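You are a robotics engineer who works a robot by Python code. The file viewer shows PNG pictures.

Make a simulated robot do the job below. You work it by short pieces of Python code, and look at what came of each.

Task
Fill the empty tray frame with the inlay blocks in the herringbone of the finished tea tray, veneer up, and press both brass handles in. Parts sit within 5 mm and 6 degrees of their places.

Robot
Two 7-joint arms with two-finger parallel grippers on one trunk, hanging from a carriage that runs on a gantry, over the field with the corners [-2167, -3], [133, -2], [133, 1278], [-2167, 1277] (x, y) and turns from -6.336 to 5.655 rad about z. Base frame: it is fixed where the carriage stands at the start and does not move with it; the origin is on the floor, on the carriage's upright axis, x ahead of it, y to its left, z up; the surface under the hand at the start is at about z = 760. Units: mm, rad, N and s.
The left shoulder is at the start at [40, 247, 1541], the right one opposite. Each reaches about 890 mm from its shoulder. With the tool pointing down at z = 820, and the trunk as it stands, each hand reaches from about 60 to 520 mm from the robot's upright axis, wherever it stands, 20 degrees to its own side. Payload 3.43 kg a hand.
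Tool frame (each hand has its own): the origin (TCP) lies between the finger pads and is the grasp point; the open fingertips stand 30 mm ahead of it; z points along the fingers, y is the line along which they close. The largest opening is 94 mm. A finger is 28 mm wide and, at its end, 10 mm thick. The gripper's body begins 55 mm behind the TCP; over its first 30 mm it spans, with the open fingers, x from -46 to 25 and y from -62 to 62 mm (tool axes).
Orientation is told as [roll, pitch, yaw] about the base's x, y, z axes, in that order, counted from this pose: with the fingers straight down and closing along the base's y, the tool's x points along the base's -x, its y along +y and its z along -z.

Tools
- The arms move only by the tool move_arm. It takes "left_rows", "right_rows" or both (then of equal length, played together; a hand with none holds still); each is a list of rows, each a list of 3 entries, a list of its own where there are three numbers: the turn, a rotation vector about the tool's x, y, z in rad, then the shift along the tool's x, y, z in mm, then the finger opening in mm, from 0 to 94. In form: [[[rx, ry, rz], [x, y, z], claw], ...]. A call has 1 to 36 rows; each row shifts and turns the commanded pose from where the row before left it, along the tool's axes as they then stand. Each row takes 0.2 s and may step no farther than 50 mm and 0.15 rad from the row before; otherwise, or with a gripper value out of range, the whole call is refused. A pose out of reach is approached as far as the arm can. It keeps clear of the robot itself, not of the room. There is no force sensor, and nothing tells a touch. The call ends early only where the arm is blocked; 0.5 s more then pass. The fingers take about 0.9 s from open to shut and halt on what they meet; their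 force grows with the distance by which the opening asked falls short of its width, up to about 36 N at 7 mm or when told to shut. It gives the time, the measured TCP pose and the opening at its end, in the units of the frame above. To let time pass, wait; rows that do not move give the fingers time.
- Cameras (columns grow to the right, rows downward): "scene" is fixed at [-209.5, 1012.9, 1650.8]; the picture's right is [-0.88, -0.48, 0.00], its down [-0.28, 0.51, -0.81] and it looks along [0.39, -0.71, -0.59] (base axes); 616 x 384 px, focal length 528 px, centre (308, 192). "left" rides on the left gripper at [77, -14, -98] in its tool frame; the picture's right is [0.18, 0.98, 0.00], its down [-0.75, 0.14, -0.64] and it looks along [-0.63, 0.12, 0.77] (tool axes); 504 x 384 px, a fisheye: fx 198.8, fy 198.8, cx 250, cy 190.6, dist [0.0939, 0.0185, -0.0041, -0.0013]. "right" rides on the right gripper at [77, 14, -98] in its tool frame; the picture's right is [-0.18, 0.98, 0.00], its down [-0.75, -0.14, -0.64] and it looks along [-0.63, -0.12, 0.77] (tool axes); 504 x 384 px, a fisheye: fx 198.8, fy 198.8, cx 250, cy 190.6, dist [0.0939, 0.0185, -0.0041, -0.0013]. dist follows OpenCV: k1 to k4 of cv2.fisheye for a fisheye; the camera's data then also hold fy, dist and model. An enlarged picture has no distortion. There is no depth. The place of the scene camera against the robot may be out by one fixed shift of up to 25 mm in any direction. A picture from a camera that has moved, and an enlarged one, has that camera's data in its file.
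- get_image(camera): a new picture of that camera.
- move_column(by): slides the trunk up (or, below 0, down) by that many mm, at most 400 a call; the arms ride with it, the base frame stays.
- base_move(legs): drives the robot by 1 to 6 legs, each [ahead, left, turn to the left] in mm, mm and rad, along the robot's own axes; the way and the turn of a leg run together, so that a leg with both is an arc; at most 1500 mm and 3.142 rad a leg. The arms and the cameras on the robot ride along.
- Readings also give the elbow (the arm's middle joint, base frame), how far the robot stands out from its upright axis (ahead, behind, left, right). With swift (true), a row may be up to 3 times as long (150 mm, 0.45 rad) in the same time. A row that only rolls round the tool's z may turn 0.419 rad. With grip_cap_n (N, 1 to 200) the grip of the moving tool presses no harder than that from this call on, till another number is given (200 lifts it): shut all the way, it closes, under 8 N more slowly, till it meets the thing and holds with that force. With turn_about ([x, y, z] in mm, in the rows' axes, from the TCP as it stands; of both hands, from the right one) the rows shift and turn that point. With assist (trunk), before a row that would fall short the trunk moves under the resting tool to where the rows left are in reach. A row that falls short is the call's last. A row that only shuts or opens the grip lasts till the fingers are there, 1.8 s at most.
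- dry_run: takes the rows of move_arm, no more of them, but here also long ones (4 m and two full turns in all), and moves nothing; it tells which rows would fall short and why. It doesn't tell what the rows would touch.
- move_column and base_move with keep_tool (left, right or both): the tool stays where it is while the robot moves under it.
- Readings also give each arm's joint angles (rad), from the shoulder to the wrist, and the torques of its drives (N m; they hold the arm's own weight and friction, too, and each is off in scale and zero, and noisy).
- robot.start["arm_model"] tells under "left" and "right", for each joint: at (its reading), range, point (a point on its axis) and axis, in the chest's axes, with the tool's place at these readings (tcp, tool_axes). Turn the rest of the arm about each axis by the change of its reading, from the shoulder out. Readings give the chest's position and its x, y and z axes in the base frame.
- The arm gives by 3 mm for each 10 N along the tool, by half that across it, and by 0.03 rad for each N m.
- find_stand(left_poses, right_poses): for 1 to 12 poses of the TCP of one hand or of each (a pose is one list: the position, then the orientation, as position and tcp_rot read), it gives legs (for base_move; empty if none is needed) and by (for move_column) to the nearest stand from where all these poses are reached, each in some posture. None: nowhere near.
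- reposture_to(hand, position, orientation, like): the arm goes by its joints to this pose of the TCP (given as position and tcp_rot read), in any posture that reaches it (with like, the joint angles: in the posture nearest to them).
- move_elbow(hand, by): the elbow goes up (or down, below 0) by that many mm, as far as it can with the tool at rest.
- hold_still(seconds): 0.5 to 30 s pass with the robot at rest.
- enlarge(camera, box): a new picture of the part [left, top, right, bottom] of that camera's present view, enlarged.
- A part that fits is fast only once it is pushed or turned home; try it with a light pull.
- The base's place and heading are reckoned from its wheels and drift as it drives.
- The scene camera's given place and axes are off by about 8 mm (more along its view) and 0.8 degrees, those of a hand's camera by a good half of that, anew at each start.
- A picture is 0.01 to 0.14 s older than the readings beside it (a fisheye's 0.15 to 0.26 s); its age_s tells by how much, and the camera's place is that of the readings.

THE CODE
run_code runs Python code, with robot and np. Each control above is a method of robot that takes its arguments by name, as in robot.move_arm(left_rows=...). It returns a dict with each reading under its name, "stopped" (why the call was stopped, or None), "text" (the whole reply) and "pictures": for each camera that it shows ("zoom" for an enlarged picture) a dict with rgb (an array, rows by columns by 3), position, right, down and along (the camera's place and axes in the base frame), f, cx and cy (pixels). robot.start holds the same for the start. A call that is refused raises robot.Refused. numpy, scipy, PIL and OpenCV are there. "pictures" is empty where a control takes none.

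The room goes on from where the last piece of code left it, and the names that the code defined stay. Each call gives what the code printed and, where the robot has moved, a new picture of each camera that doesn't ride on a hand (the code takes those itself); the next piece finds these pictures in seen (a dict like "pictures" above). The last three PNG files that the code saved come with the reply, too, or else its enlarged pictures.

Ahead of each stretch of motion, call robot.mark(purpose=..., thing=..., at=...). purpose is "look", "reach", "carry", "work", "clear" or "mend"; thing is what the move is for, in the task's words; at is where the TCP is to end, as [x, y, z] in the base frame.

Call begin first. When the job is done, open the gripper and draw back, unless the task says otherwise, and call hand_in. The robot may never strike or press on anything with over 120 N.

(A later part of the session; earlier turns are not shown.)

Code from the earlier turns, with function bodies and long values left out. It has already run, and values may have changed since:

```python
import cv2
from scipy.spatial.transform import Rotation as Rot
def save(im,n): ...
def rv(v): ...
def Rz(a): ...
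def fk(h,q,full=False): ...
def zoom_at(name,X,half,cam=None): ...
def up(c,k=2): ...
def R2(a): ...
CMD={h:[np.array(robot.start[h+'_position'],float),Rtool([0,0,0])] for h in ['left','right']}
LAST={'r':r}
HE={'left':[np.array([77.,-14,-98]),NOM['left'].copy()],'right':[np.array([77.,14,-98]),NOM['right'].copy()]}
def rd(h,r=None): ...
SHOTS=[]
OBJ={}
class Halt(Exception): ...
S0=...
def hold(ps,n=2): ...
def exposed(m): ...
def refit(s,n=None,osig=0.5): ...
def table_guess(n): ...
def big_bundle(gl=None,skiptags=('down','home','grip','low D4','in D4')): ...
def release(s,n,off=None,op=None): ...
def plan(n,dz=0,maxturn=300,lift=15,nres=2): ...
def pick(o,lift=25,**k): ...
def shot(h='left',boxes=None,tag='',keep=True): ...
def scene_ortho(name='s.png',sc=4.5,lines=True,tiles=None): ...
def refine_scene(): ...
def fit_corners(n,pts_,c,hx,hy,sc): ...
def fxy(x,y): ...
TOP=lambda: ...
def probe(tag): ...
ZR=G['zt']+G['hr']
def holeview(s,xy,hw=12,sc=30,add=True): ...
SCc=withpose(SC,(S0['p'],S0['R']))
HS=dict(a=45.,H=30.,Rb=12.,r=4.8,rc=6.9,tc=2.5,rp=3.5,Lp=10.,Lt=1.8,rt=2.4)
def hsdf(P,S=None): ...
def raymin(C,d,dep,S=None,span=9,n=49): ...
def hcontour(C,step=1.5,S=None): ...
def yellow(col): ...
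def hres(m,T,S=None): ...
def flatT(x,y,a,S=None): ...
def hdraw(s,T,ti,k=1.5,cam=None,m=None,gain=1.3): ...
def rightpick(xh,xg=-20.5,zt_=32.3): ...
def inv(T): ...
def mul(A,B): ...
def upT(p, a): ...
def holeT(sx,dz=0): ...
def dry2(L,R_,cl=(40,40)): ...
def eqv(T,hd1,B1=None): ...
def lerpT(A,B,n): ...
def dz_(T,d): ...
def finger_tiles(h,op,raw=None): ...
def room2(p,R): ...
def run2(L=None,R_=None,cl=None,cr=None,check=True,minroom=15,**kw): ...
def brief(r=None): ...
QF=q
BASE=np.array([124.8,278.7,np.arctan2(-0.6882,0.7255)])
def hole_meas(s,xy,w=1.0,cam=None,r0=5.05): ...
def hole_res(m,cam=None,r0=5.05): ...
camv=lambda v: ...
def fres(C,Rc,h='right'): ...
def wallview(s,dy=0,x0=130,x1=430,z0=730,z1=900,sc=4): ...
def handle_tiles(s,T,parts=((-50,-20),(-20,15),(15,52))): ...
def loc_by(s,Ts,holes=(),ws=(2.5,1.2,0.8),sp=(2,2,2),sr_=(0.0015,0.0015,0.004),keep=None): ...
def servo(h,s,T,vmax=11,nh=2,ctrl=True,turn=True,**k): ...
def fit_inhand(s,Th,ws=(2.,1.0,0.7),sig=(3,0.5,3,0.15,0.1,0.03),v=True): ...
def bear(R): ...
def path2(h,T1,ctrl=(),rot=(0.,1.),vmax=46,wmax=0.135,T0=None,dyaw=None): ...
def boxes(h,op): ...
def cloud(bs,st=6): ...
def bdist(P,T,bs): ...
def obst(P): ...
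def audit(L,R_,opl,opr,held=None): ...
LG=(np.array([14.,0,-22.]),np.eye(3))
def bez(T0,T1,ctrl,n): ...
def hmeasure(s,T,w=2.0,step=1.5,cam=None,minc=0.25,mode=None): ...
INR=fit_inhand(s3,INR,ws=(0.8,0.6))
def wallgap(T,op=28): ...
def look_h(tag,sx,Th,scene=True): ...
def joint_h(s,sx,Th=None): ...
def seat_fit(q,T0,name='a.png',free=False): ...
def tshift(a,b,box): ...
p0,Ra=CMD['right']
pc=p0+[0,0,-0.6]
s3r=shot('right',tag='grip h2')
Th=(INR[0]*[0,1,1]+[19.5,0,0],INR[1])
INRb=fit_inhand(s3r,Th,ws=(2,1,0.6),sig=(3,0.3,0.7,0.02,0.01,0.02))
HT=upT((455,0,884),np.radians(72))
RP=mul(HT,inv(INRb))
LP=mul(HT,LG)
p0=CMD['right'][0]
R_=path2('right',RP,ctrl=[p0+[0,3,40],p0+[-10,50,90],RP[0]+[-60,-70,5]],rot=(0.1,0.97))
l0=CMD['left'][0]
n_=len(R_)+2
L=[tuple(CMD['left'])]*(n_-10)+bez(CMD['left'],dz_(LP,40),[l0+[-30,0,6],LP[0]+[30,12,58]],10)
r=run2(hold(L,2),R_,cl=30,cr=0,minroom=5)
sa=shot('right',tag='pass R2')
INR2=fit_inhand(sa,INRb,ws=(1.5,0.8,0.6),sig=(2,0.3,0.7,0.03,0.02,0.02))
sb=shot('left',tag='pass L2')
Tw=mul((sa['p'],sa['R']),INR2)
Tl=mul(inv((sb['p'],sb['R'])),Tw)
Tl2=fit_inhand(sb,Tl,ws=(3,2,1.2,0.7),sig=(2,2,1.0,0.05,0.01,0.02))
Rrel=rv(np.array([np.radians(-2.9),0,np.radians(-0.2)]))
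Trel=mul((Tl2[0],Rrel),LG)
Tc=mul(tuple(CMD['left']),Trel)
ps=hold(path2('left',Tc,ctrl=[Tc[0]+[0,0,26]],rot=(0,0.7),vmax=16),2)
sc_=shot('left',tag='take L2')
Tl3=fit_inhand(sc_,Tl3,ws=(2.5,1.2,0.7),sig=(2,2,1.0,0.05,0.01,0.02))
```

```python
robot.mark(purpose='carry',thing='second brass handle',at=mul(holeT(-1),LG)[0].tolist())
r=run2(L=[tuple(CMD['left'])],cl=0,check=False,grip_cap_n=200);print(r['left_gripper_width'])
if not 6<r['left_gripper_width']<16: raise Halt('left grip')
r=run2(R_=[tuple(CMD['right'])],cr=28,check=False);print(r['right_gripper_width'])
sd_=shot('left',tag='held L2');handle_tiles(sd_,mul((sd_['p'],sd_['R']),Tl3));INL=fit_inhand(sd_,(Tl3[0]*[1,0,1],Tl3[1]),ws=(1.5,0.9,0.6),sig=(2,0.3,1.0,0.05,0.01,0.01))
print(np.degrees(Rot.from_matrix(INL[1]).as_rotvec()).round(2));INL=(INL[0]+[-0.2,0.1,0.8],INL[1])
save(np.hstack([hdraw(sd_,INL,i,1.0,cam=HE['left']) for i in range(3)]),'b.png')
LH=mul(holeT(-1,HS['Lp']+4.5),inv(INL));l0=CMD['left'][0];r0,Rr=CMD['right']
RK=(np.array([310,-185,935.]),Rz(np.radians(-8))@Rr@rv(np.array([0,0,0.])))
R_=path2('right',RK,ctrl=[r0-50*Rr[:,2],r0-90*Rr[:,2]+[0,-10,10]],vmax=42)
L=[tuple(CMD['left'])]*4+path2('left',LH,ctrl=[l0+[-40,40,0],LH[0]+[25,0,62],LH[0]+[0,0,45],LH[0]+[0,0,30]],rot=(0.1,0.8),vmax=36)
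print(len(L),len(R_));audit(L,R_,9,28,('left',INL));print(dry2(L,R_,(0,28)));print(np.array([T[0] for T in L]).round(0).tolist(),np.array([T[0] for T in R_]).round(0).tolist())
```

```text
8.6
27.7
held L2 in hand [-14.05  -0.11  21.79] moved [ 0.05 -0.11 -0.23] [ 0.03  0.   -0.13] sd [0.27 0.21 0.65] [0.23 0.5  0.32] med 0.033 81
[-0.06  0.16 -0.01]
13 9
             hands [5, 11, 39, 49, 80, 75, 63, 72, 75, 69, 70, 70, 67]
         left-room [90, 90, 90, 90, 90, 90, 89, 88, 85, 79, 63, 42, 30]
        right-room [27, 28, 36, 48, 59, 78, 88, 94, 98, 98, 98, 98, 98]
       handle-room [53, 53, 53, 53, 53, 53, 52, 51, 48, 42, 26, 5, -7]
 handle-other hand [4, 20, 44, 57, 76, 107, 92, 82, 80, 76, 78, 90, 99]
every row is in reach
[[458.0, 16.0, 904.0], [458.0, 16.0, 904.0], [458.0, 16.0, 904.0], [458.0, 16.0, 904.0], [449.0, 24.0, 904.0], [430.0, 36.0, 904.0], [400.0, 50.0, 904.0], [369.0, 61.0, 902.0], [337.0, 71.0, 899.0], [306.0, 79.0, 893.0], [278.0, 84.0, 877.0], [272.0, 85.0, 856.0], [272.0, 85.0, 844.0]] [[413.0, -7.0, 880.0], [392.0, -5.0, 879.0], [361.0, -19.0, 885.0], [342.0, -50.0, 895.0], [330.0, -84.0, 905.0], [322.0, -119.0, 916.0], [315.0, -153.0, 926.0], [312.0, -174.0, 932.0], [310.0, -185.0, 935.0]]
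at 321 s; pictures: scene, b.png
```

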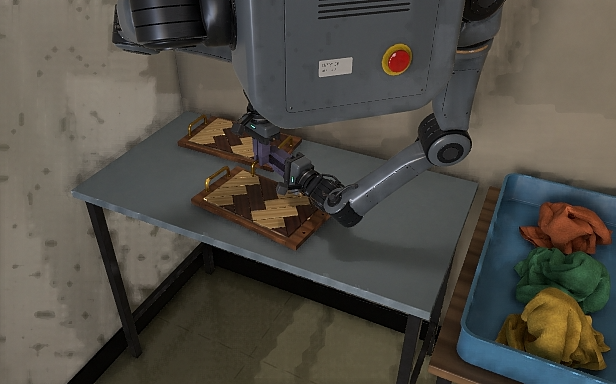

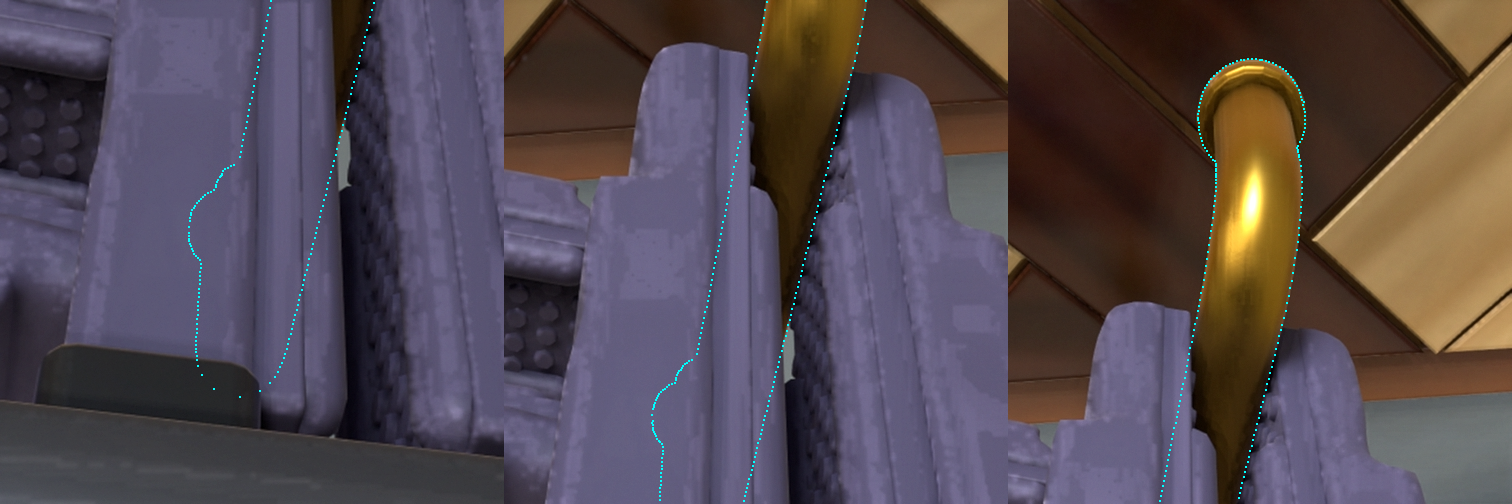

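```python
r=run2(hold(L,2),R_,cl=0,cr=28);brief()
s=look_h('hover west',-1,INL);INL=joint_h(s,-1,INL)
```

```text
{'t': 324.2, 'left_position': [271.1, 84.8, 844.8], 'left_tcp_rot': [-0.008, -0.003, -1.659], 'left_gripper_width': 8.6, 'left_joint angles': [0.998, 0.007, -1.984, 1.576, -1.15, -0.572, 2.234], 'left_joint torques': [10.74, -5.8, 11.52, 1.83, 0.02, 0.16, 0.01], 'left_elbow': [504.2, 221.5, 1215.4], 'right_position': [311.9, -184.1, 934.6], 'right_tcp_rot': [1.686, 0.006, -2.013], 'right_gripper_width': 27.7, 'right_joint angles': [0.141, 0.675, -1.279, 1.41, 1.052, 0.262, 2.41], 'right_joint torques': [8.38, 7.62, 2.37, 6.95, 1.57, 0.83, 0.03], 'right_elbow': [-112.1, -95.0, 1131.0], 'robot x, y, heading': [125.4, 277.3, -0.763], 'chest position': [125.1, 278.5, 1407.7]}
hover west tips N,S [[-1.53, -0.43, 4.63], [-1.55, -0.43, 4.52]] in hand [-1.420e+01 -1.000e-02  2.207e+01] [-0.09  0.24 -0.08] vs readings [-0.6 -0.  -1.3] vs cmd [-1.2 -0.4 -0.4] sd [0.4  0.18 0.47] tq [10.74, -5.8, 11.52, 1.83, 0.02, 0.16, 0.01]
  joint: tips N,S (x,y,tip z,collar z) [[-1.59, 0.25, 5.86, 15.0], [-1.25, 0.26, 4.73, 13.87]] in hand [-13.98   0.06  21.36] [-0.14  0.89 -0.31] med 0.18
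at 324 s; pictures: scene, a.png
```

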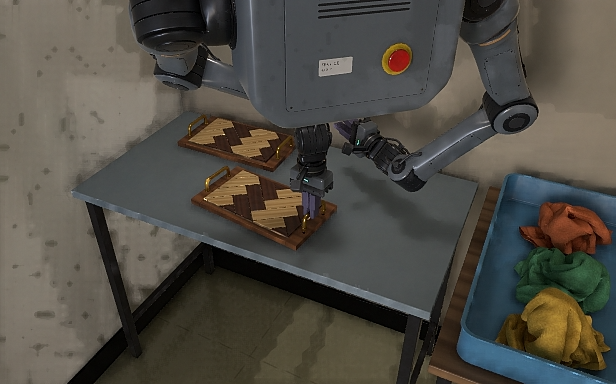

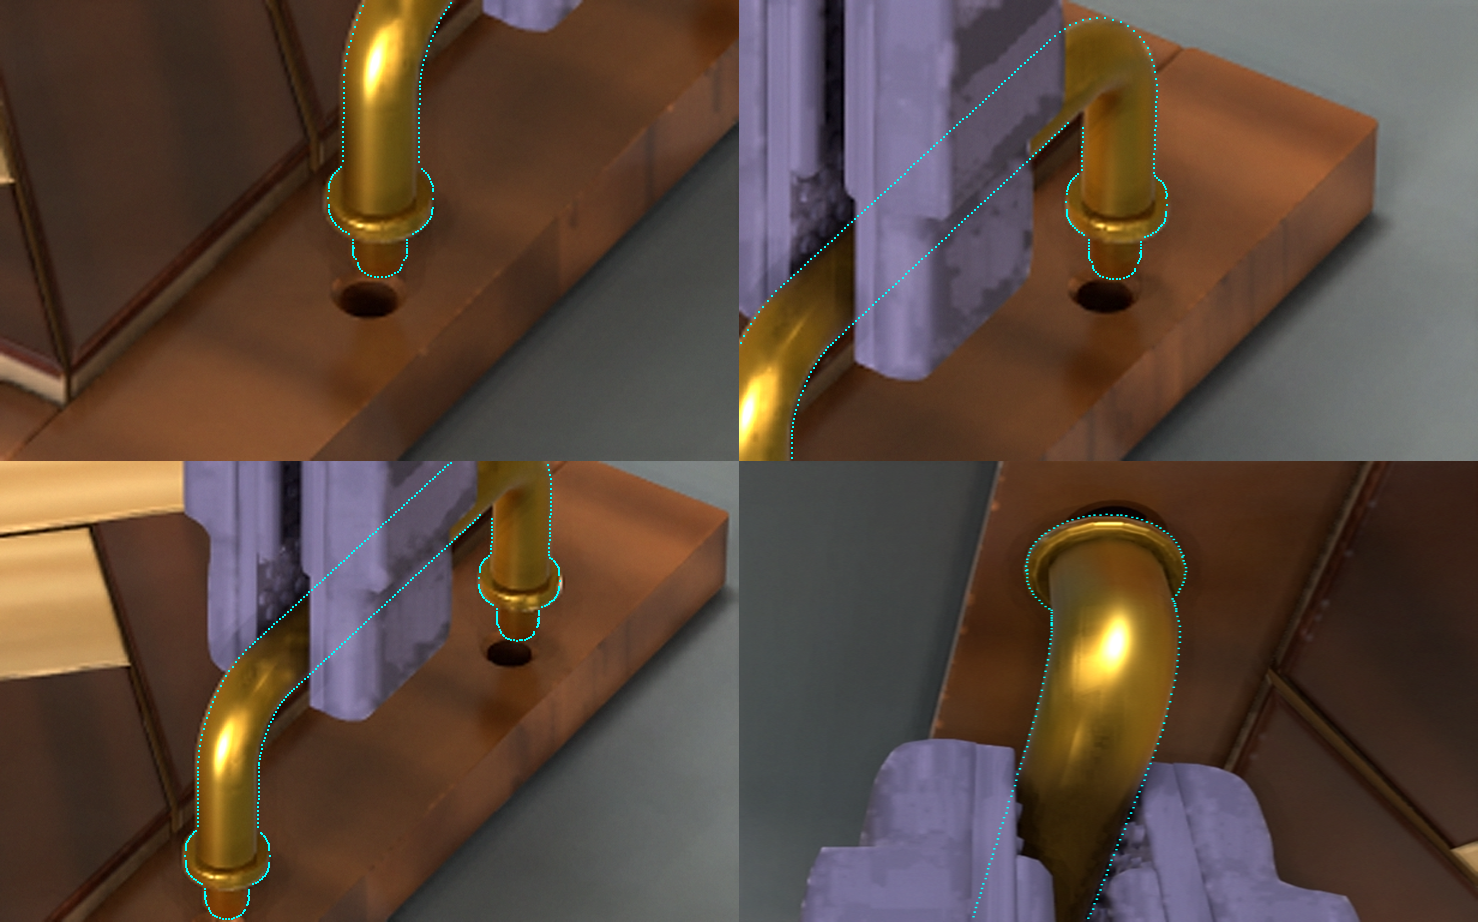

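```python
f=OBJ['frame']['pose'];p0,Ra=CMD['left'];d=np.r_[R2(f[2])@[1.1,0.1],-7.6];pc=p0+d
robot.mark(purpose='work',thing='second brass handle',at=mul(holeT(-1),inv(INL))[0].tolist())
ps=[(p0+d*[1,1,0.15],Ra),(p0+d*[1,1,0.4],Ra),(p0+d*[1,1,0.7],Ra),(pc,Ra)]
run2(hold(ps,2),check=False)
INL=(np.array([-14.2,0,22.3]),rv(np.radians([-0.1,0.2,-0.08])))
s1=look_h('half in W',-1,INL);INL=joint_h(s1,-1,INL)
```

```text
half in W tips N,S [[-0.21, -0.18, -0.99], [-0.21, -0.18, -1.31]] in hand [-14.09   0.03  21.72] [-0.09  0.27 -0.17] vs readings [0.  0.6 0. ] vs cmd [-1.  -0.5  1.1] sd [0.14 0.17 1.5 ] tq [10.3, -6.28, 11.9, 1.28, 0.16, -0.01, -0.07]
  joint: tips N,S (x,y,tip z,collar z) [[-0.01, 0.02, -1.86, 7.28], [0.44, 0.03, -3.25, 5.88]] in hand [-14.38   0.38  23.13] [-0.21  0.95 -0.47] med 0.2
at 325 s; pictures: scene, a.png
```

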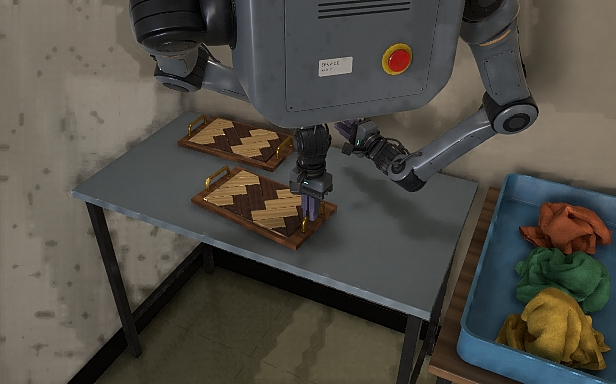

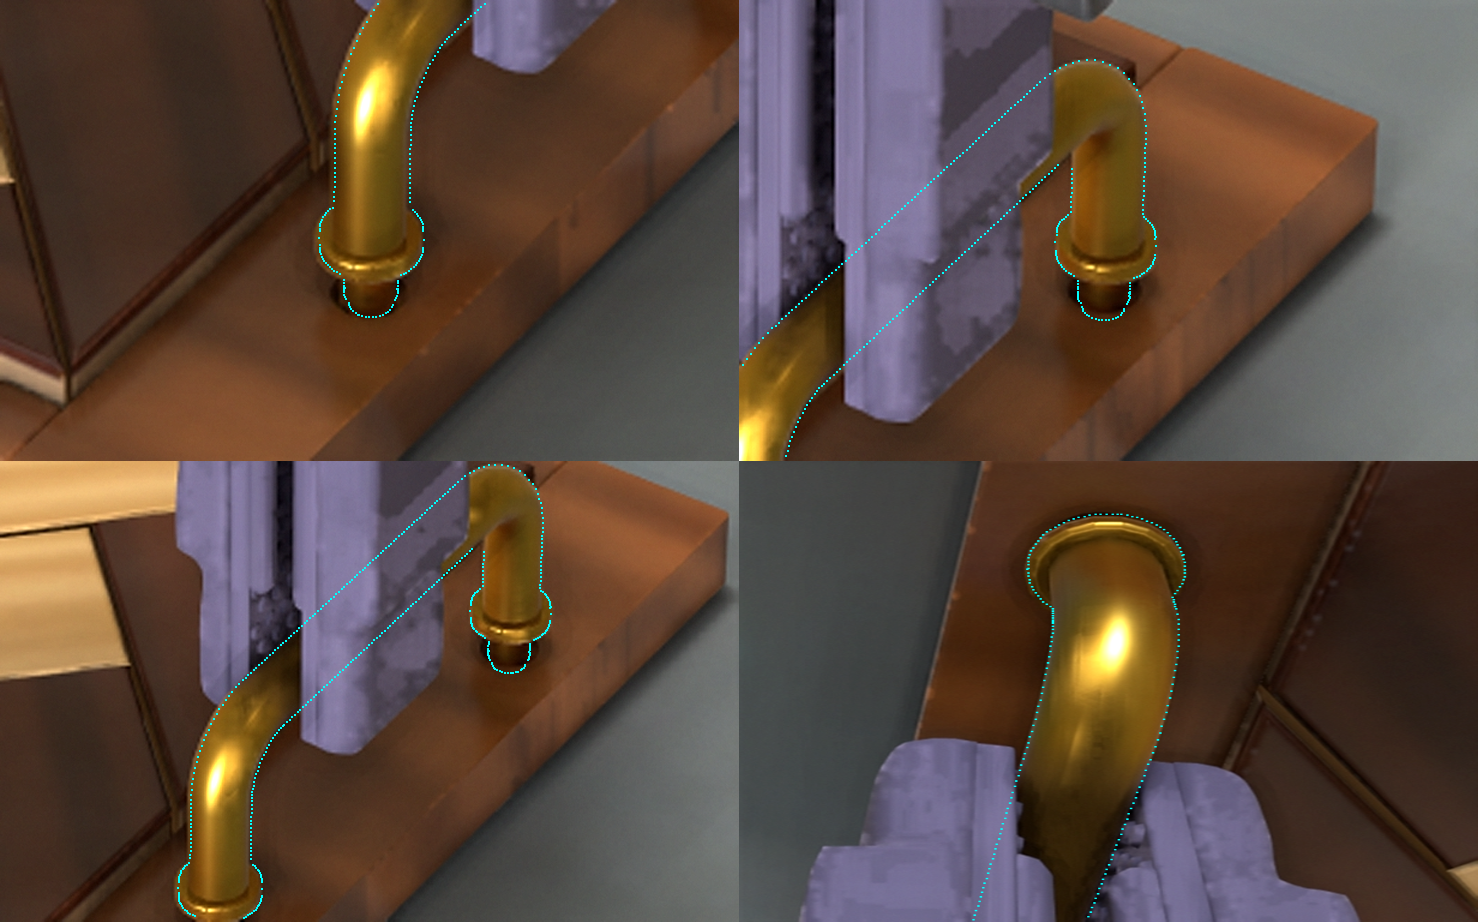

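```python
p0,Ra=CMD['left'];d=np.array([0.1,0,-15.0])
run2(hold([(p0+d*t,Ra) for t in(0.15,0.35,0.55,0.75,0.92,1)],2),check=False);brief()
s3=look_h('pressed W',-1,s1['Th']);seat_fit(s3['q'],holeT(-1));print('readings moved',(s3['p0']-s1['p0']).round(2),'readings vs cmd',(s1['p0']-s1['cmd'][0]).round(2),(s3['p0']-s3['cmd'][0]).round(2))
```

```text
{'t': 327.1, 'left_position': [271.4, 84.8, 828.8], 'left_tcp_rot': [-0.008, 0.0, -1.662], 'left_gripper_width': 8.7, 'left_joint angles': [0.972, 0.002, -1.998, 1.524, -1.107, -0.571, 2.182], 'left_joint torques': [8.52, -4.54, 7.62, -1.65, 1.05, -0.81, -0.03], 'left_elbow': [503.1, 223.2, 1207.7], 'right_position': [310.6, -184.6, 935.6], 'right_tcp_rot': [1.688, 0.006, -2.015], 'right_gripper_width': 27.7, 'right_joint angles': [0.14, 0.674, -1.279, 1.407, 1.052, 0.264, 2.412], 'right_joint torques': [8.78, 7.79, 2.33, 6.75, 1.48, 0.79, 0.01], 'right_elbow': [-107.4, -96.7, 1127.0], 'robot x, y, heading': [125.4, 277.3, -0.763], 'chest position': [125.3, 278.8, 1407.7]}
pressed W tips N,S [[-0.13, 0.07, -9.6], [0.17, 0.08, -10.91]] in hand [-14.69   0.44  22.1 ] [-0.49  0.87 -0.48] vs readings [0.2 0.2 0. ] vs cmd [-1.4 -0.1  7.4] sd [0.15 0.16 1.5 ] tq [8.52, -4.54, 7.62, -1.65, 1.05, -0.81, -0.03]
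  collars over rail [np.float64(0.15), np.float64(0.55)] xy [0.1  0.11] tilt [-0.33 -0.26  0.15] med 0.11
readings moved [-0.48  0.85 -8.71] readings vs cmd [-1.01 -1.19  1.09] [-1.59 -0.33  7.37]
at 327 s; pictures: scene, a.png
```

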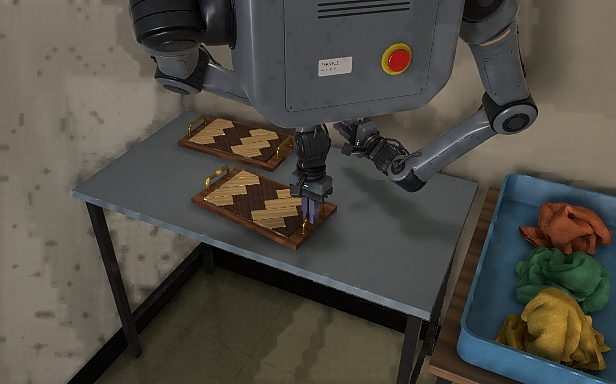

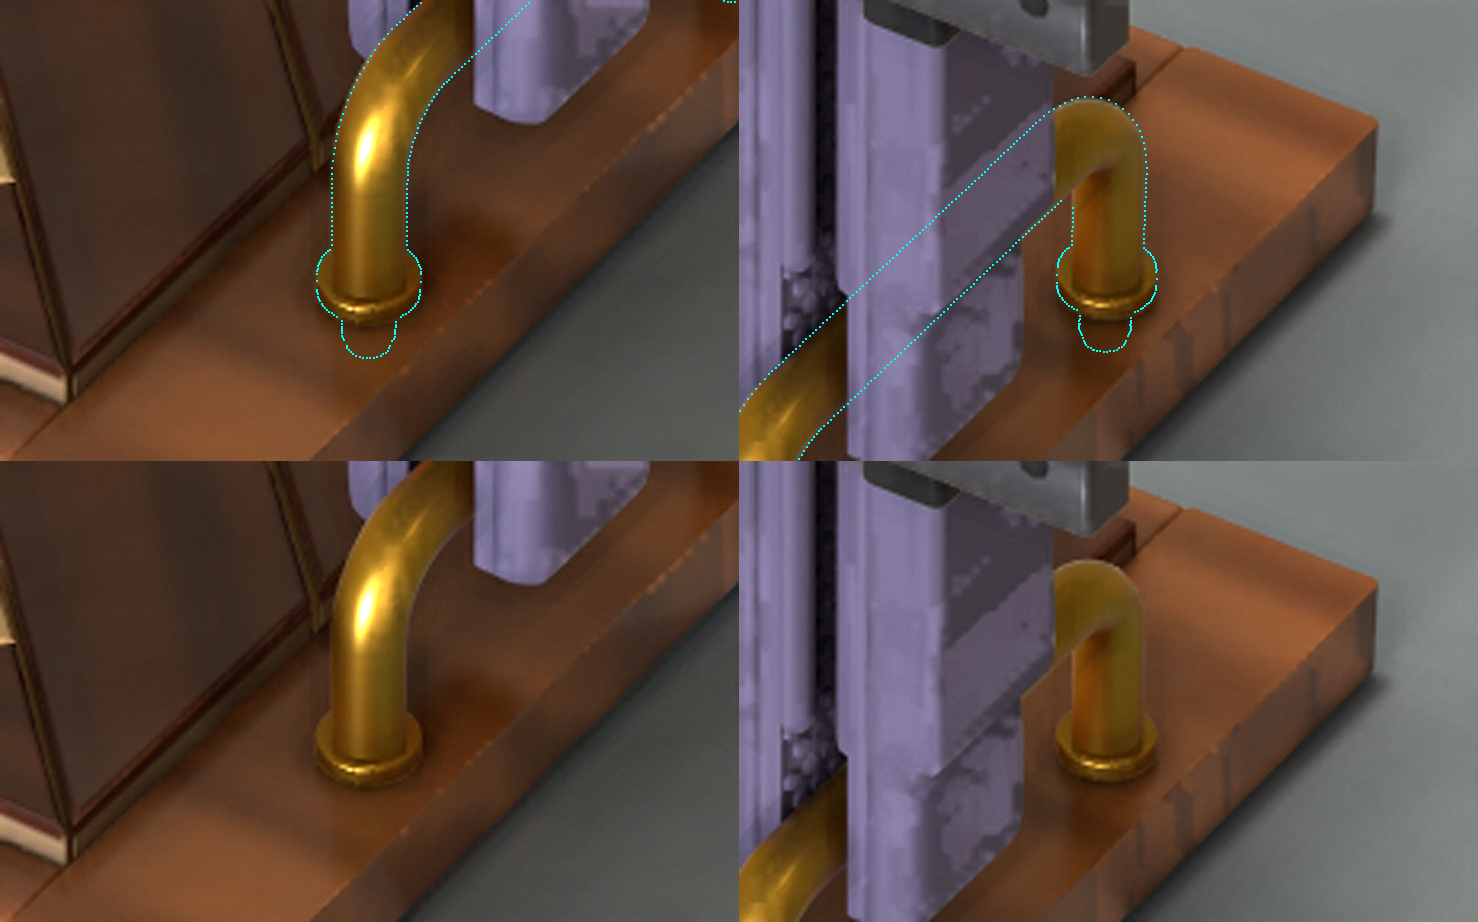

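```python
p0,Ra=CMD['left'];d=np.array([-0.4,0.3,9.6])
robot.mark(purpose='work',thing='second brass handle (light pull)',at=(p0+d).tolist())
run2(hold([(p0+d*t,Ra) for t in(0.35,0.7,0.9,1)],2),check=False);brief()
s5=look_h('pull W',-1,s3['Th']);seat_fit(s5['q'],holeT(-1));print('readings moved',(s5['p0']-s3['p0']).round(2),'vs cmd',(s5['p0']-s5['cmd'][0]).round(2))
print('frame shift in picture, mm',tshift(s3['q']['tiles'][0],s5['q']['tiles'][0],(0,150,230,384)),tshift(s3['q']['tiles'][1],s5['q']['tiles'][1],(380,30,616,260)))
print('handle shift in picture, mm',tshift(s3['q']['tiles'][0],s5['q']['tiles'][0],(270,40,350,275)),tshift(s3['q']['tiles'][1],s5['q']['tiles'][1],(275,70,345,270)))
```

```text
{'t': 328.4, 'left_position': [272.8, 83.6, 831.3], 'left_tcp_rot': [-0.005, -0.004, -1.658], 'left_gripper_width': 8.6, 'left_joint angles': [0.974, 0.005, -1.993, 1.534, -1.115, -0.578, 2.19], 'left_joint torques': [10.23, -6.25, 11.0, 1.76, 0.19, 0.15, -0.07], 'left_elbow': [505.0, 223.9, 1206.0], 'right_position': [311.0, -186.0, 935.2], 'right_tcp_rot': [1.688, 0.006, -2.015], 'right_gripper_width': 27.7, 'right_joint angles': [0.141, 0.675, -1.279, 1.41, 1.052, 0.262, 2.41], 'right_joint torques': [8.61, 6.96, 2.75, 6.43, 1.5, 0.87, 0.1], 'right_elbow': [-108.6, -97.7, 1129.0], 'robot x, y, heading': [125.4, 277.3, -0.763], 'chest position': [125.0, 278.4, 1407.6]}
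pull W tips N,S [[-0.03, -0.26, -7.83], [0.22, -0.25, -9.03]] in hand [-14.77   0.31  21.75] [-0.49  0.94 -0.3 ] vs readings [-0.1  0.2 -1.1] vs cmd [-1.  -0.6 -0.8] sd [0.37 0.16 0.44] tq [10.23, -6.25, 11.0, 1.76, 0.19, 0.15, -0.07]
  collars over rail [np.float64(2.46), np.float64(2.65)] xy [-0.01 -0.03] tilt [ 0.16 -0.12  0.02] med 0.13
readings moved [ 0.27 -0.12  2.53] vs cmd [-0.92 -0.76  0.3 ]
frame shift in picture, mm [-0.02 -0.04] [0.04 0.06]
handle shift in picture, mm [ 0.26 -2.27] [ 0.32 -2.31]
at 328 s; pictures: scene, a.png
```

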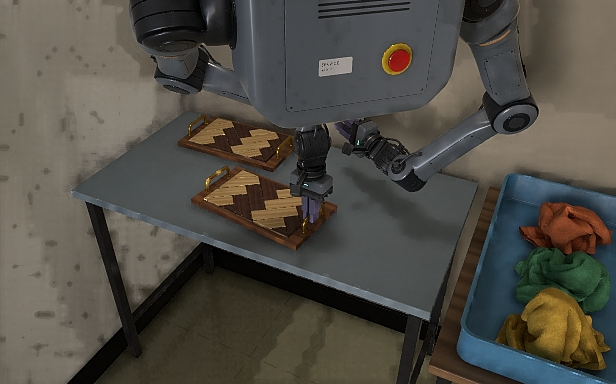

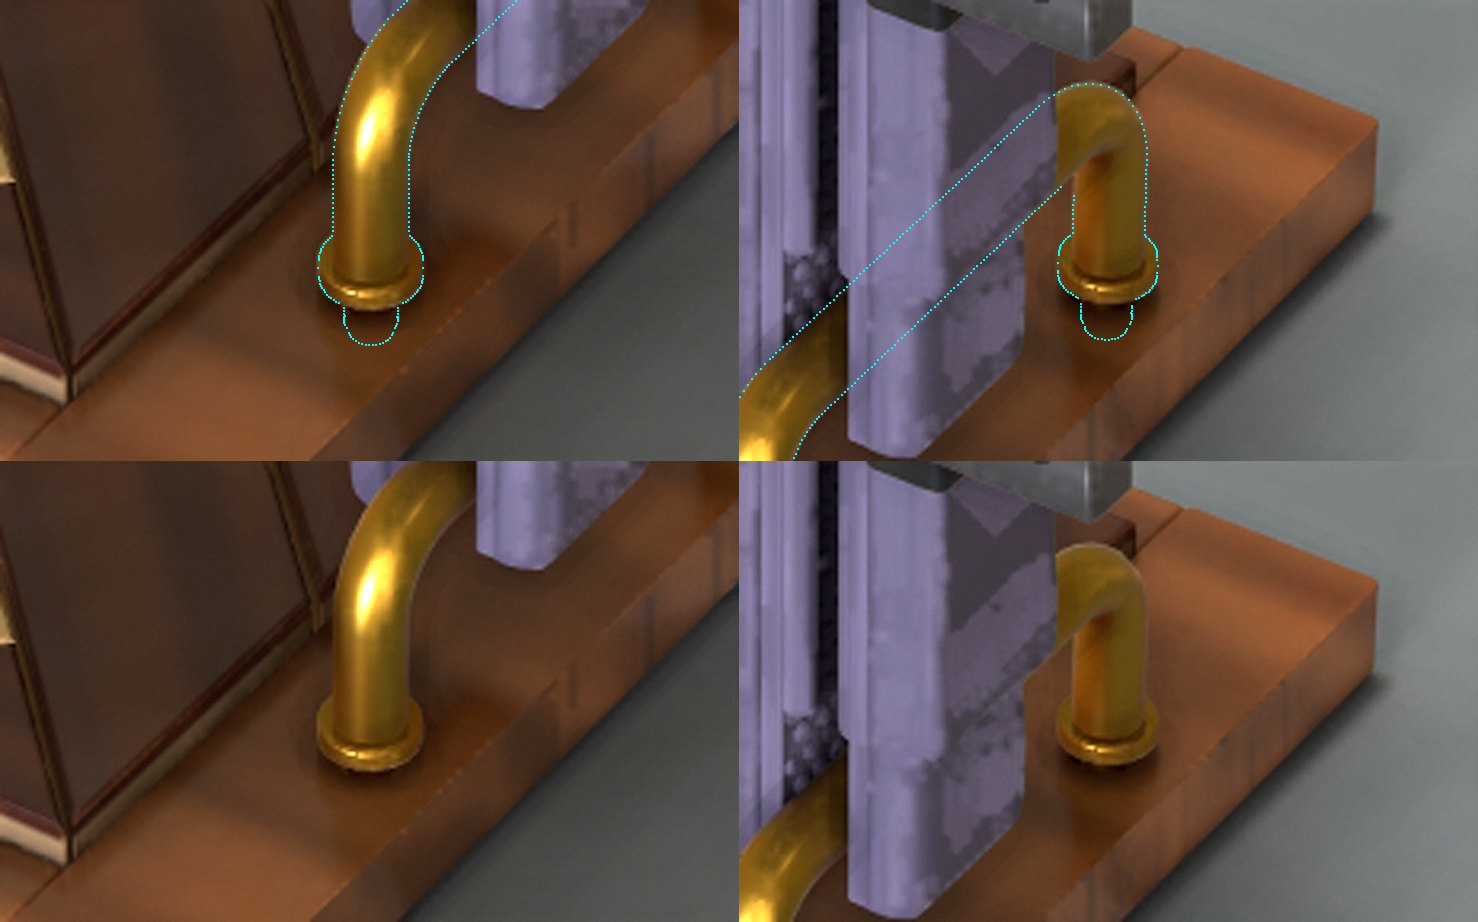

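```python
E={q_['tag']:q_ for q_ in SHOTS if 'q' in q_}
a,b=E['pressed hard']['q']['tiles'],E['pull']['q']['tiles']
print('east: rail by N hole',tshift(a[0],b[0],(20,330,160,384)),'N leg',tshift(a[0],b[0],(265,150,355,275)),'rail by S hole',tshift(a[1],b[1],(400,70,520,130)),'S leg',tshift(a[1],b[1],(265,70,355,275)))
a,b=E['pressed']['q']['tiles'],E['pressed hard']['q']['tiles']
print('east pressed->hard: N leg',tshift(a[0],b[0],(265,150,355,275)),'S leg',tshift(a[1],b[1],(265,70,355,275)),'rail',tshift(a[0],b[0],(20,330,160,384)))
for k in E: print(k,E[k]['rd']['left_joint torques'],(E[k]['p0']-E[k]['cmd'][0]).round(1))
def force(r1,r0):
    q_=np.array(r1['left_joint angles']);pos,Rt,pts,axs=fk('left',q_,True);J=np.vstack([np.cross(axs,pos+25*Rt[:,2]-pts).T/1000,axs.T])
    dt=np.array(r1['left_joint torques'])-r0['left_joint torques'];w=np.array([1,1,1,1,4,4,4.]);A=np.vstack([J.T*w[:,None],np.c_[np.zeros((3,3)),np.eye(3)*1.5]]);x=np.linalg.lstsq(A,np.r_[dt*w,0,0,0],rcond=None)[0]
    return np.r_[Rz(BASE[2])@x[:3],Rz(BASE[2])@x[3:]].round(1)
for k,k0 in(('pressed','half in'),('pressed hard','half in'),('pull','half in'),('pressed W','half in W'),('pull W','half in W')): print(k,force(E[k]['rd'],E[k0]['rd']))
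```

```text
east: rail by N hole [ 0.06 -1.88] N leg [-0.06 -0.31] rail by S hole [-0.91 -1.45] S leg [-0.17 -1.81]
east pressed->hard: N leg [-0.01 -0.05] S leg [-0.01 -0.03] rail [0.4  0.17]
hover east [15.5, -0.9, 11.39, -0.62, 0.03, 0.09, -0.03] [-0.6 -0.5 -0.9]
half in [15.5, -1.01, 10.7, -0.3, 0.05, 0.11, 0.02] [-0.9 -0.5 -1.3]
pressed [11.53, 0.22, 7.25, -1.75, 1.51, -1.06, -0.02] [-1.2 -0.2  6.2]
pressed hard [11.39, 0.15, 6.87, -2.1, 1.59, -1.14, -0.03] [-1.3 -1.5  6.7]
pull [16.88, -0.49, 11.78, -0.34, -0.09, 0.33, -0.05] [-0.9  0.4 -0.9]
hover west [10.74, -5.8, 11.52, 1.83, 0.02, 0.16, 0.01] [-0.6 -0.4  0.8]
half in W [10.3, -6.28, 11.9, 1.28, 0.16, -0.01, -0.07] [-1.  -1.2  1.1]
pressed W [8.52, -4.54, 7.62, -1.65, 1.05, -0.81, -0.03] [-1.6 -0.3  7.4]
pull W [10.23, -6.25, 11.0, 1.76, 0.19, 0.15, -0.07] [-0.9 -0.8  0.3]
pressed [  4.2  -4.1 -17.9  -0.1  -0.2  -0.1]
pressed hard [  4.7  -4.6 -19.3  -0.1  -0.2  -0.1]
pull [ 0.4  0.8  4.  -0.1  0.3 -0. ]
pressed W [ -0.7  -3.5 -19.5  -0.3  -0.2  -0. ]
pull W [-0.3  0.7 -0.6 -0.1  0.1 -0. ]
at 328 s; pictures: none, as the robot has not moved
```

```python
p0,Ra=CMD['left'];pd=p0+[0,0,-3.2];ptop=pd+[0,0,19.5]-14.5*Ra[:,0];ptop[:2]+=R2(f[2])@[0.2,0]
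robot.mark(purpose='work',thing='second brass handle',at=(ptop-[0,0,4]).tolist())
run2(L=[(p0+[0,0,-1.8],Ra),(pd,Ra)],cl=0,check=False)
run2(L=[(pd,Ra)],cl=20,check=False)
ps=path2('left',(ptop,Ra),ctrl=[pd+[0,0,14]],vmax=9);print(np.array([T[0]-pd for T in ps]).round(1).tolist())
run2(L=ps+[ps[-1]],cl=20,check=False)
r=run2(L=[ps[-1]],cl=0,check=False);brief()
Tw=holeT(-1);s6=shot('left',boxes=[[x,y,x+80,y+80] for x,y in((110,0),(190,0),(270,0),(130,75),(290,75))],tag='over W');handle_tiles(s6,Tw,parts=((-5,25),(15,52)))
Th=fit_inhand(s6,mul(inv((s6['p'],s6['R'])),Tw),ws=(2.5,1.2,0.7),sig=(2,2,1.2,0.02,0.004,0.01))
q=dict(S0);q['raw']=QF['raw'];q['tiles']=[zoom_at('scene',np.r_[fxy(-162,45*sy)[:2],ZR+10],8.5,SCc) for sy in(1,-1)]+[zoom_at('scene',np.r_[fxy(-162,0)[:2],ZR+28],22,SCc)];QW6=q
seat_fit(q,Tw);save(np.hstack([np.clip(up(q['tiles'][2],1.3)*1.5,0,255).astype(np.uint8),cv2.resize(hdraw(s6,Th,5,1.0,cam=HE['left']),(499,499))]),'b.png')
```

```text
[[-0.1, -1.6, 8.5], [-0.5, -6.9, 15.3], [-1.1, -14.5, 19.5]]
{'t': 331.6, 'left_position': [270.3, 70.5, 848.6], 'left_tcp_rot': [-0.008, -0.002, -1.663], 'left_gripper_width': 0.0, 'left_joint angles': [1.005, -0.019, -1.97, 1.536, -1.157, -0.548, 2.218], 'left_joint torques': [10.22, -5.77, 11.13, 1.67, 0.13, 0.09, 0.01], 'left_elbow': [503.2, 214.8, 1217.8], 'right_position': [310.9, -186.0, 935.0], 'right_tcp_rot': [1.686, 0.006, -2.014], 'right_gripper_width': 27.7, 'right_joint angles': [0.14, 0.674, -1.279, 1.407, 1.052, 0.264, 2.412], 'right_joint torques': [8.63, 7.37, 2.17, 7.15, 1.49, 0.85, 0.07], 'right_elbow': [-109.7, -94.3, 1127.8], 'robot x, y, heading': [125.4, 277.3, -0.763], 'chest position': [125.0, 278.4, 1408.2]}
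over W in hand [-0.41 -0.09 39.92] moved [-0.52 -0.11 -0.11] [ 0.08 -0.05  0.07] sd [0.19 0.12 0.7 ] [0.23 0.23 0.15] med 0.095 107
  collars over rail [np.float64(-0.11), np.float64(0.03)] xy [0.06 0.21] tilt [-0.36 -0.09  0.15] med 0.11
at 332 s; pictures: scene, a.png, b.png
```

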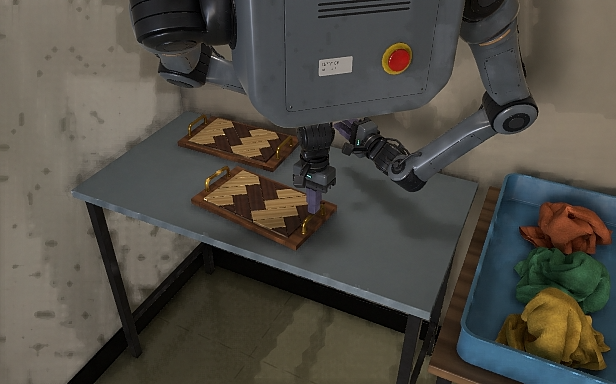

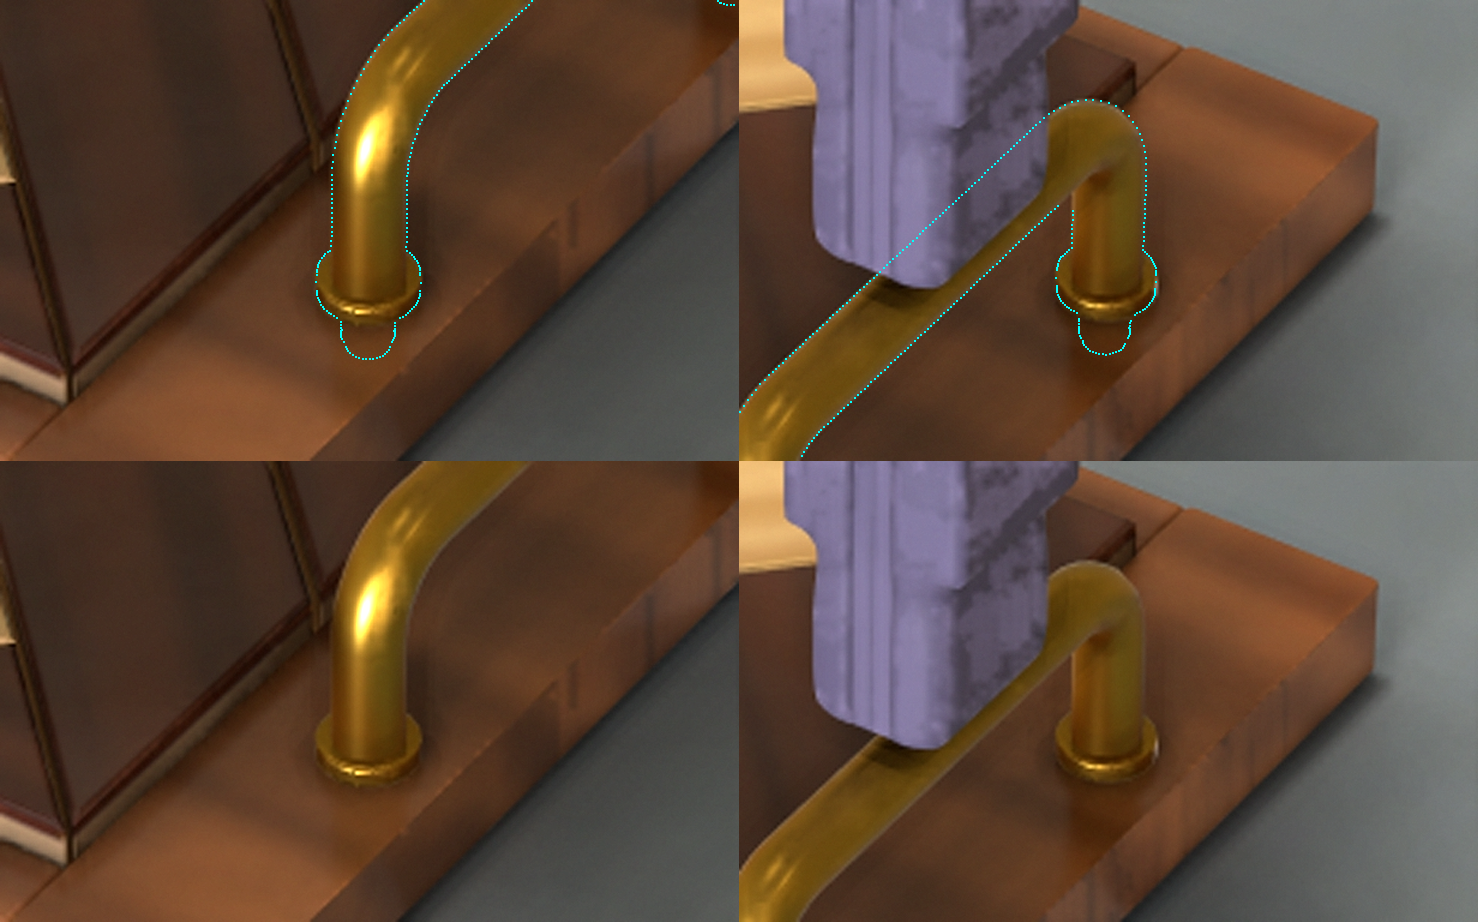

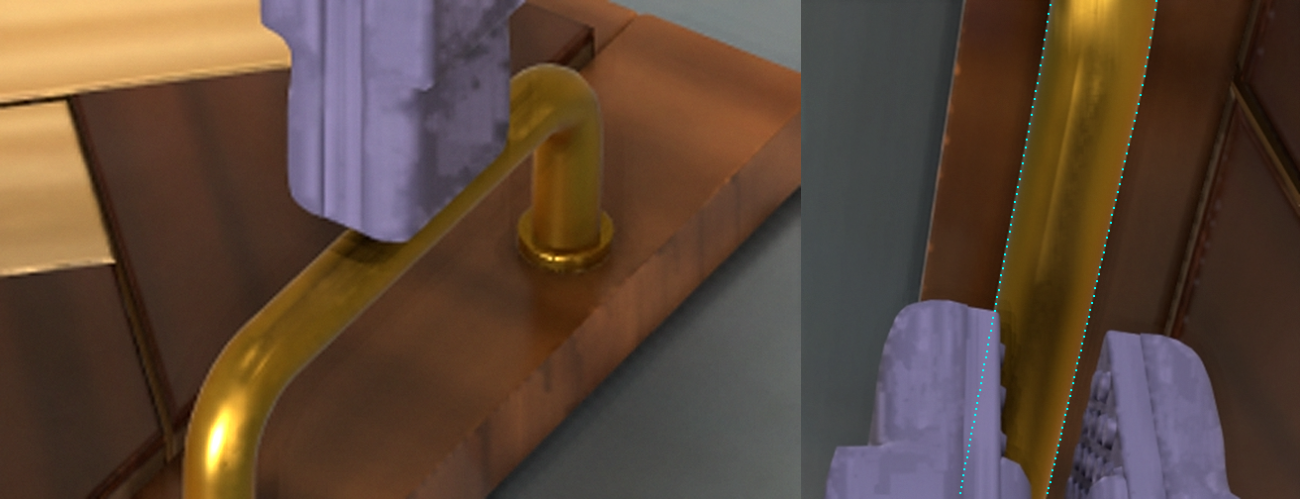

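```python
r_un=LAST['r'];p0,Ra=CMD['left'];d=np.array([0,0,-17.0])
run2(hold([(p0+d*t,Ra) for t in(0.15,0.3,0.55,0.8,1)],3),cl=0,check=False);brief();print('force',force(LAST['r'],r_un),'vs cmd',(rd('left')[0]-CMD['left'][0]).round(1))
q=dict(S0);q['raw']=QF['raw'];q['tiles']=[zoom_at('scene',np.r_[fxy(-162,45*sy)[:2],ZR+10],8.5,SCc) for sy in(1,-1)]+[zoom_at('scene',np.r_[fxy(-162,0)[:2],ZR+28],22,SCc)];QW7=q
seat_fit(q,Tw)
```

```text
{'t': 333.3, 'left_position': [269.0, 70.2, 842.8], 'left_tcp_rot': [-0.008, 0.002, -1.662], 'left_gripper_width': 0.0, 'left_joint angles': [0.993, -0.023, -1.969, 1.515, -1.148, -0.546, 2.203], 'left_joint torques': [7.05, -1.34, 3.4, -2.64, 1.18, -1.19, -0.06], 'left_elbow': [498.4, 214.6, 1214.0], 'right_position': [311.8, -183.4, 935.6], 'right_tcp_rot': [1.687, 0.006, -2.015], 'right_gripper_width': 27.7, 'right_joint angles': [0.14, 0.672, -1.279, 1.403, 1.052, 0.265, 2.414], 'right_joint torques': [9.21, 8.19, 2.64, 6.8, 1.38, 0.76, 0.05], 'right_elbow': [-109.7, -94.3, 1127.8], 'robot x, y, heading': [125.4, 277.4, -0.763], 'chest position': [125.2, 279.8, 1408.6]}
force [  0.5  -4.2 -31.6  -0.6  -0.1  -0.1] vs cmd [-2.2 -0.2 12.4]
  collars over rail [np.float64(0.14), np.float64(0.21)] xy [0.07 0.15] tilt [-0.26 -0.05  0.12] med 0.11
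at 333 s; pictures: scene, a.png
```

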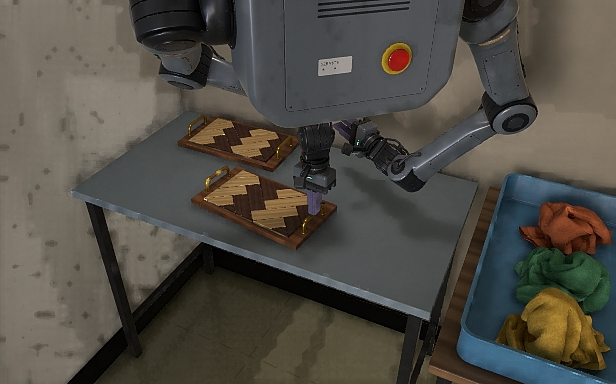

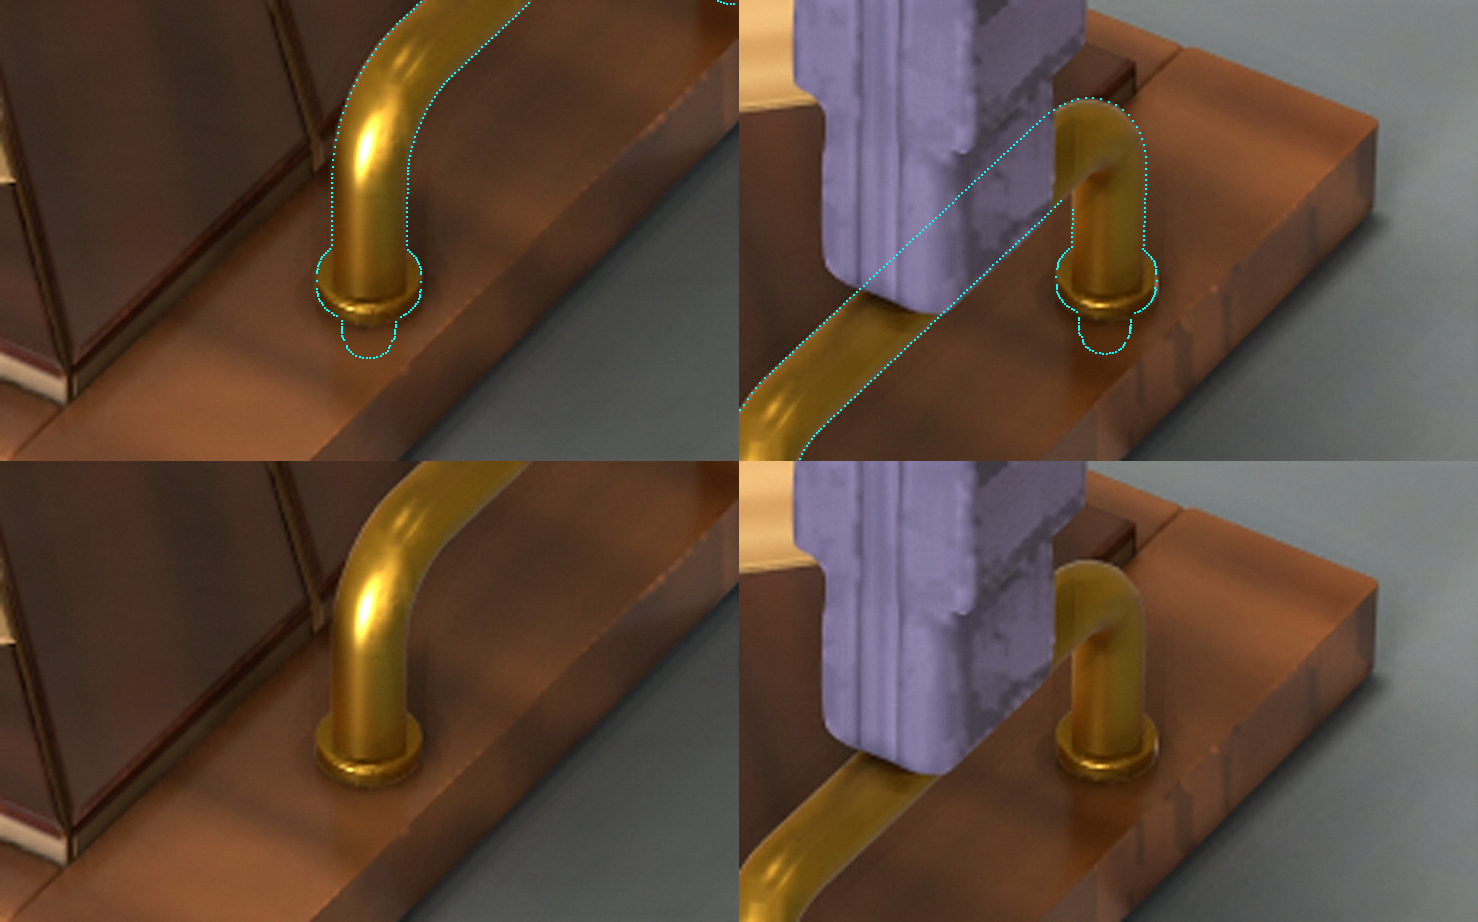

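```python
pp,Ra=CMD['left']
run2(hold([(pp+[0.3,0,-2.5],Ra),(pp+[0.5,0,-4.5],Ra)],2),cl=0,check=False);print('force',force(LAST['r'],r_un),LAST['r']['left_position'],LAST['r']['left_gripper_width'])
pu=p0+[0,0,-1.5]
robot.mark(purpose='work',thing='second brass handle (light pull)',at=(p0+[0,0,-16]).tolist())
run2([(CMD['left'][0]+(pu-CMD['left'][0])*t,Ra) for t in(0.35,0.75,1)],cl=0,check=False)
run2([(pu,Ra)],cl=22,check=False)
pg=p0+[0,0,-18.0]
run2(hold([(pu+(pg-pu)*t,Ra) for t in(0.3,0.7,1)],1),cl=22,check=False)
r=run2([(pg,Ra)],cl=0,check=False);r_g=r;print('grip',r['left_gripper_width'],r['left_position'])
def wtiles():
    q=dict(S0);q['raw']=QF['raw'];q['tiles']=[zoom_at('scene',np.r_[fxy(-162,45*sy)[:2],ZR+10],8.5,SCc) for sy in(1,-1)];return q
qa=wtiles()
run2(hold([(pg+[0,0,1.8],Ra),(pg+[0,0,3.5],Ra)],2),cl=0,check=False);qb=wtiles();print('force',force(LAST['r'],r_g),LAST['r']['left_position'])
seat_fit(qb,Tw)
print('frame shift in picture, mm',tshift(qa['tiles'][0],qb['tiles'][0],(0,150,230,384)),tshift(qa['tiles'][1],qb['tiles'][1],(380,30,616,260)))
print('handle shift in picture, mm',tshift(qa['tiles'][0],qb['tiles'][0],(270,40,350,275)),tshift(qa['tiles'][1],qb['tiles'][1],(275,70,345,270)))
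```

```text
force [  2.   -6.3 -44.2  -0.9  -0.2  -0.2] [269.0, 70.2, 842.7] 0.0
grip 8.9 [270.6, 70.3, 830.0]
force [1.2 0.  2.  0.1 0.2 0.1] [270.3, 69.4, 834.7]
  collars over rail [np.float64(3.14), np.float64(2.88)] xy [0.04 0.07] tilt [0.39 0.16 0.1 ] med 0.13
frame shift in picture, mm [-0.03  0.02] [0.03 0.1 ]
handle shift in picture, mm [-0.05 -2.93] [ 0.18 -2.75]
at 339 s; pictures: scene, a.png
```

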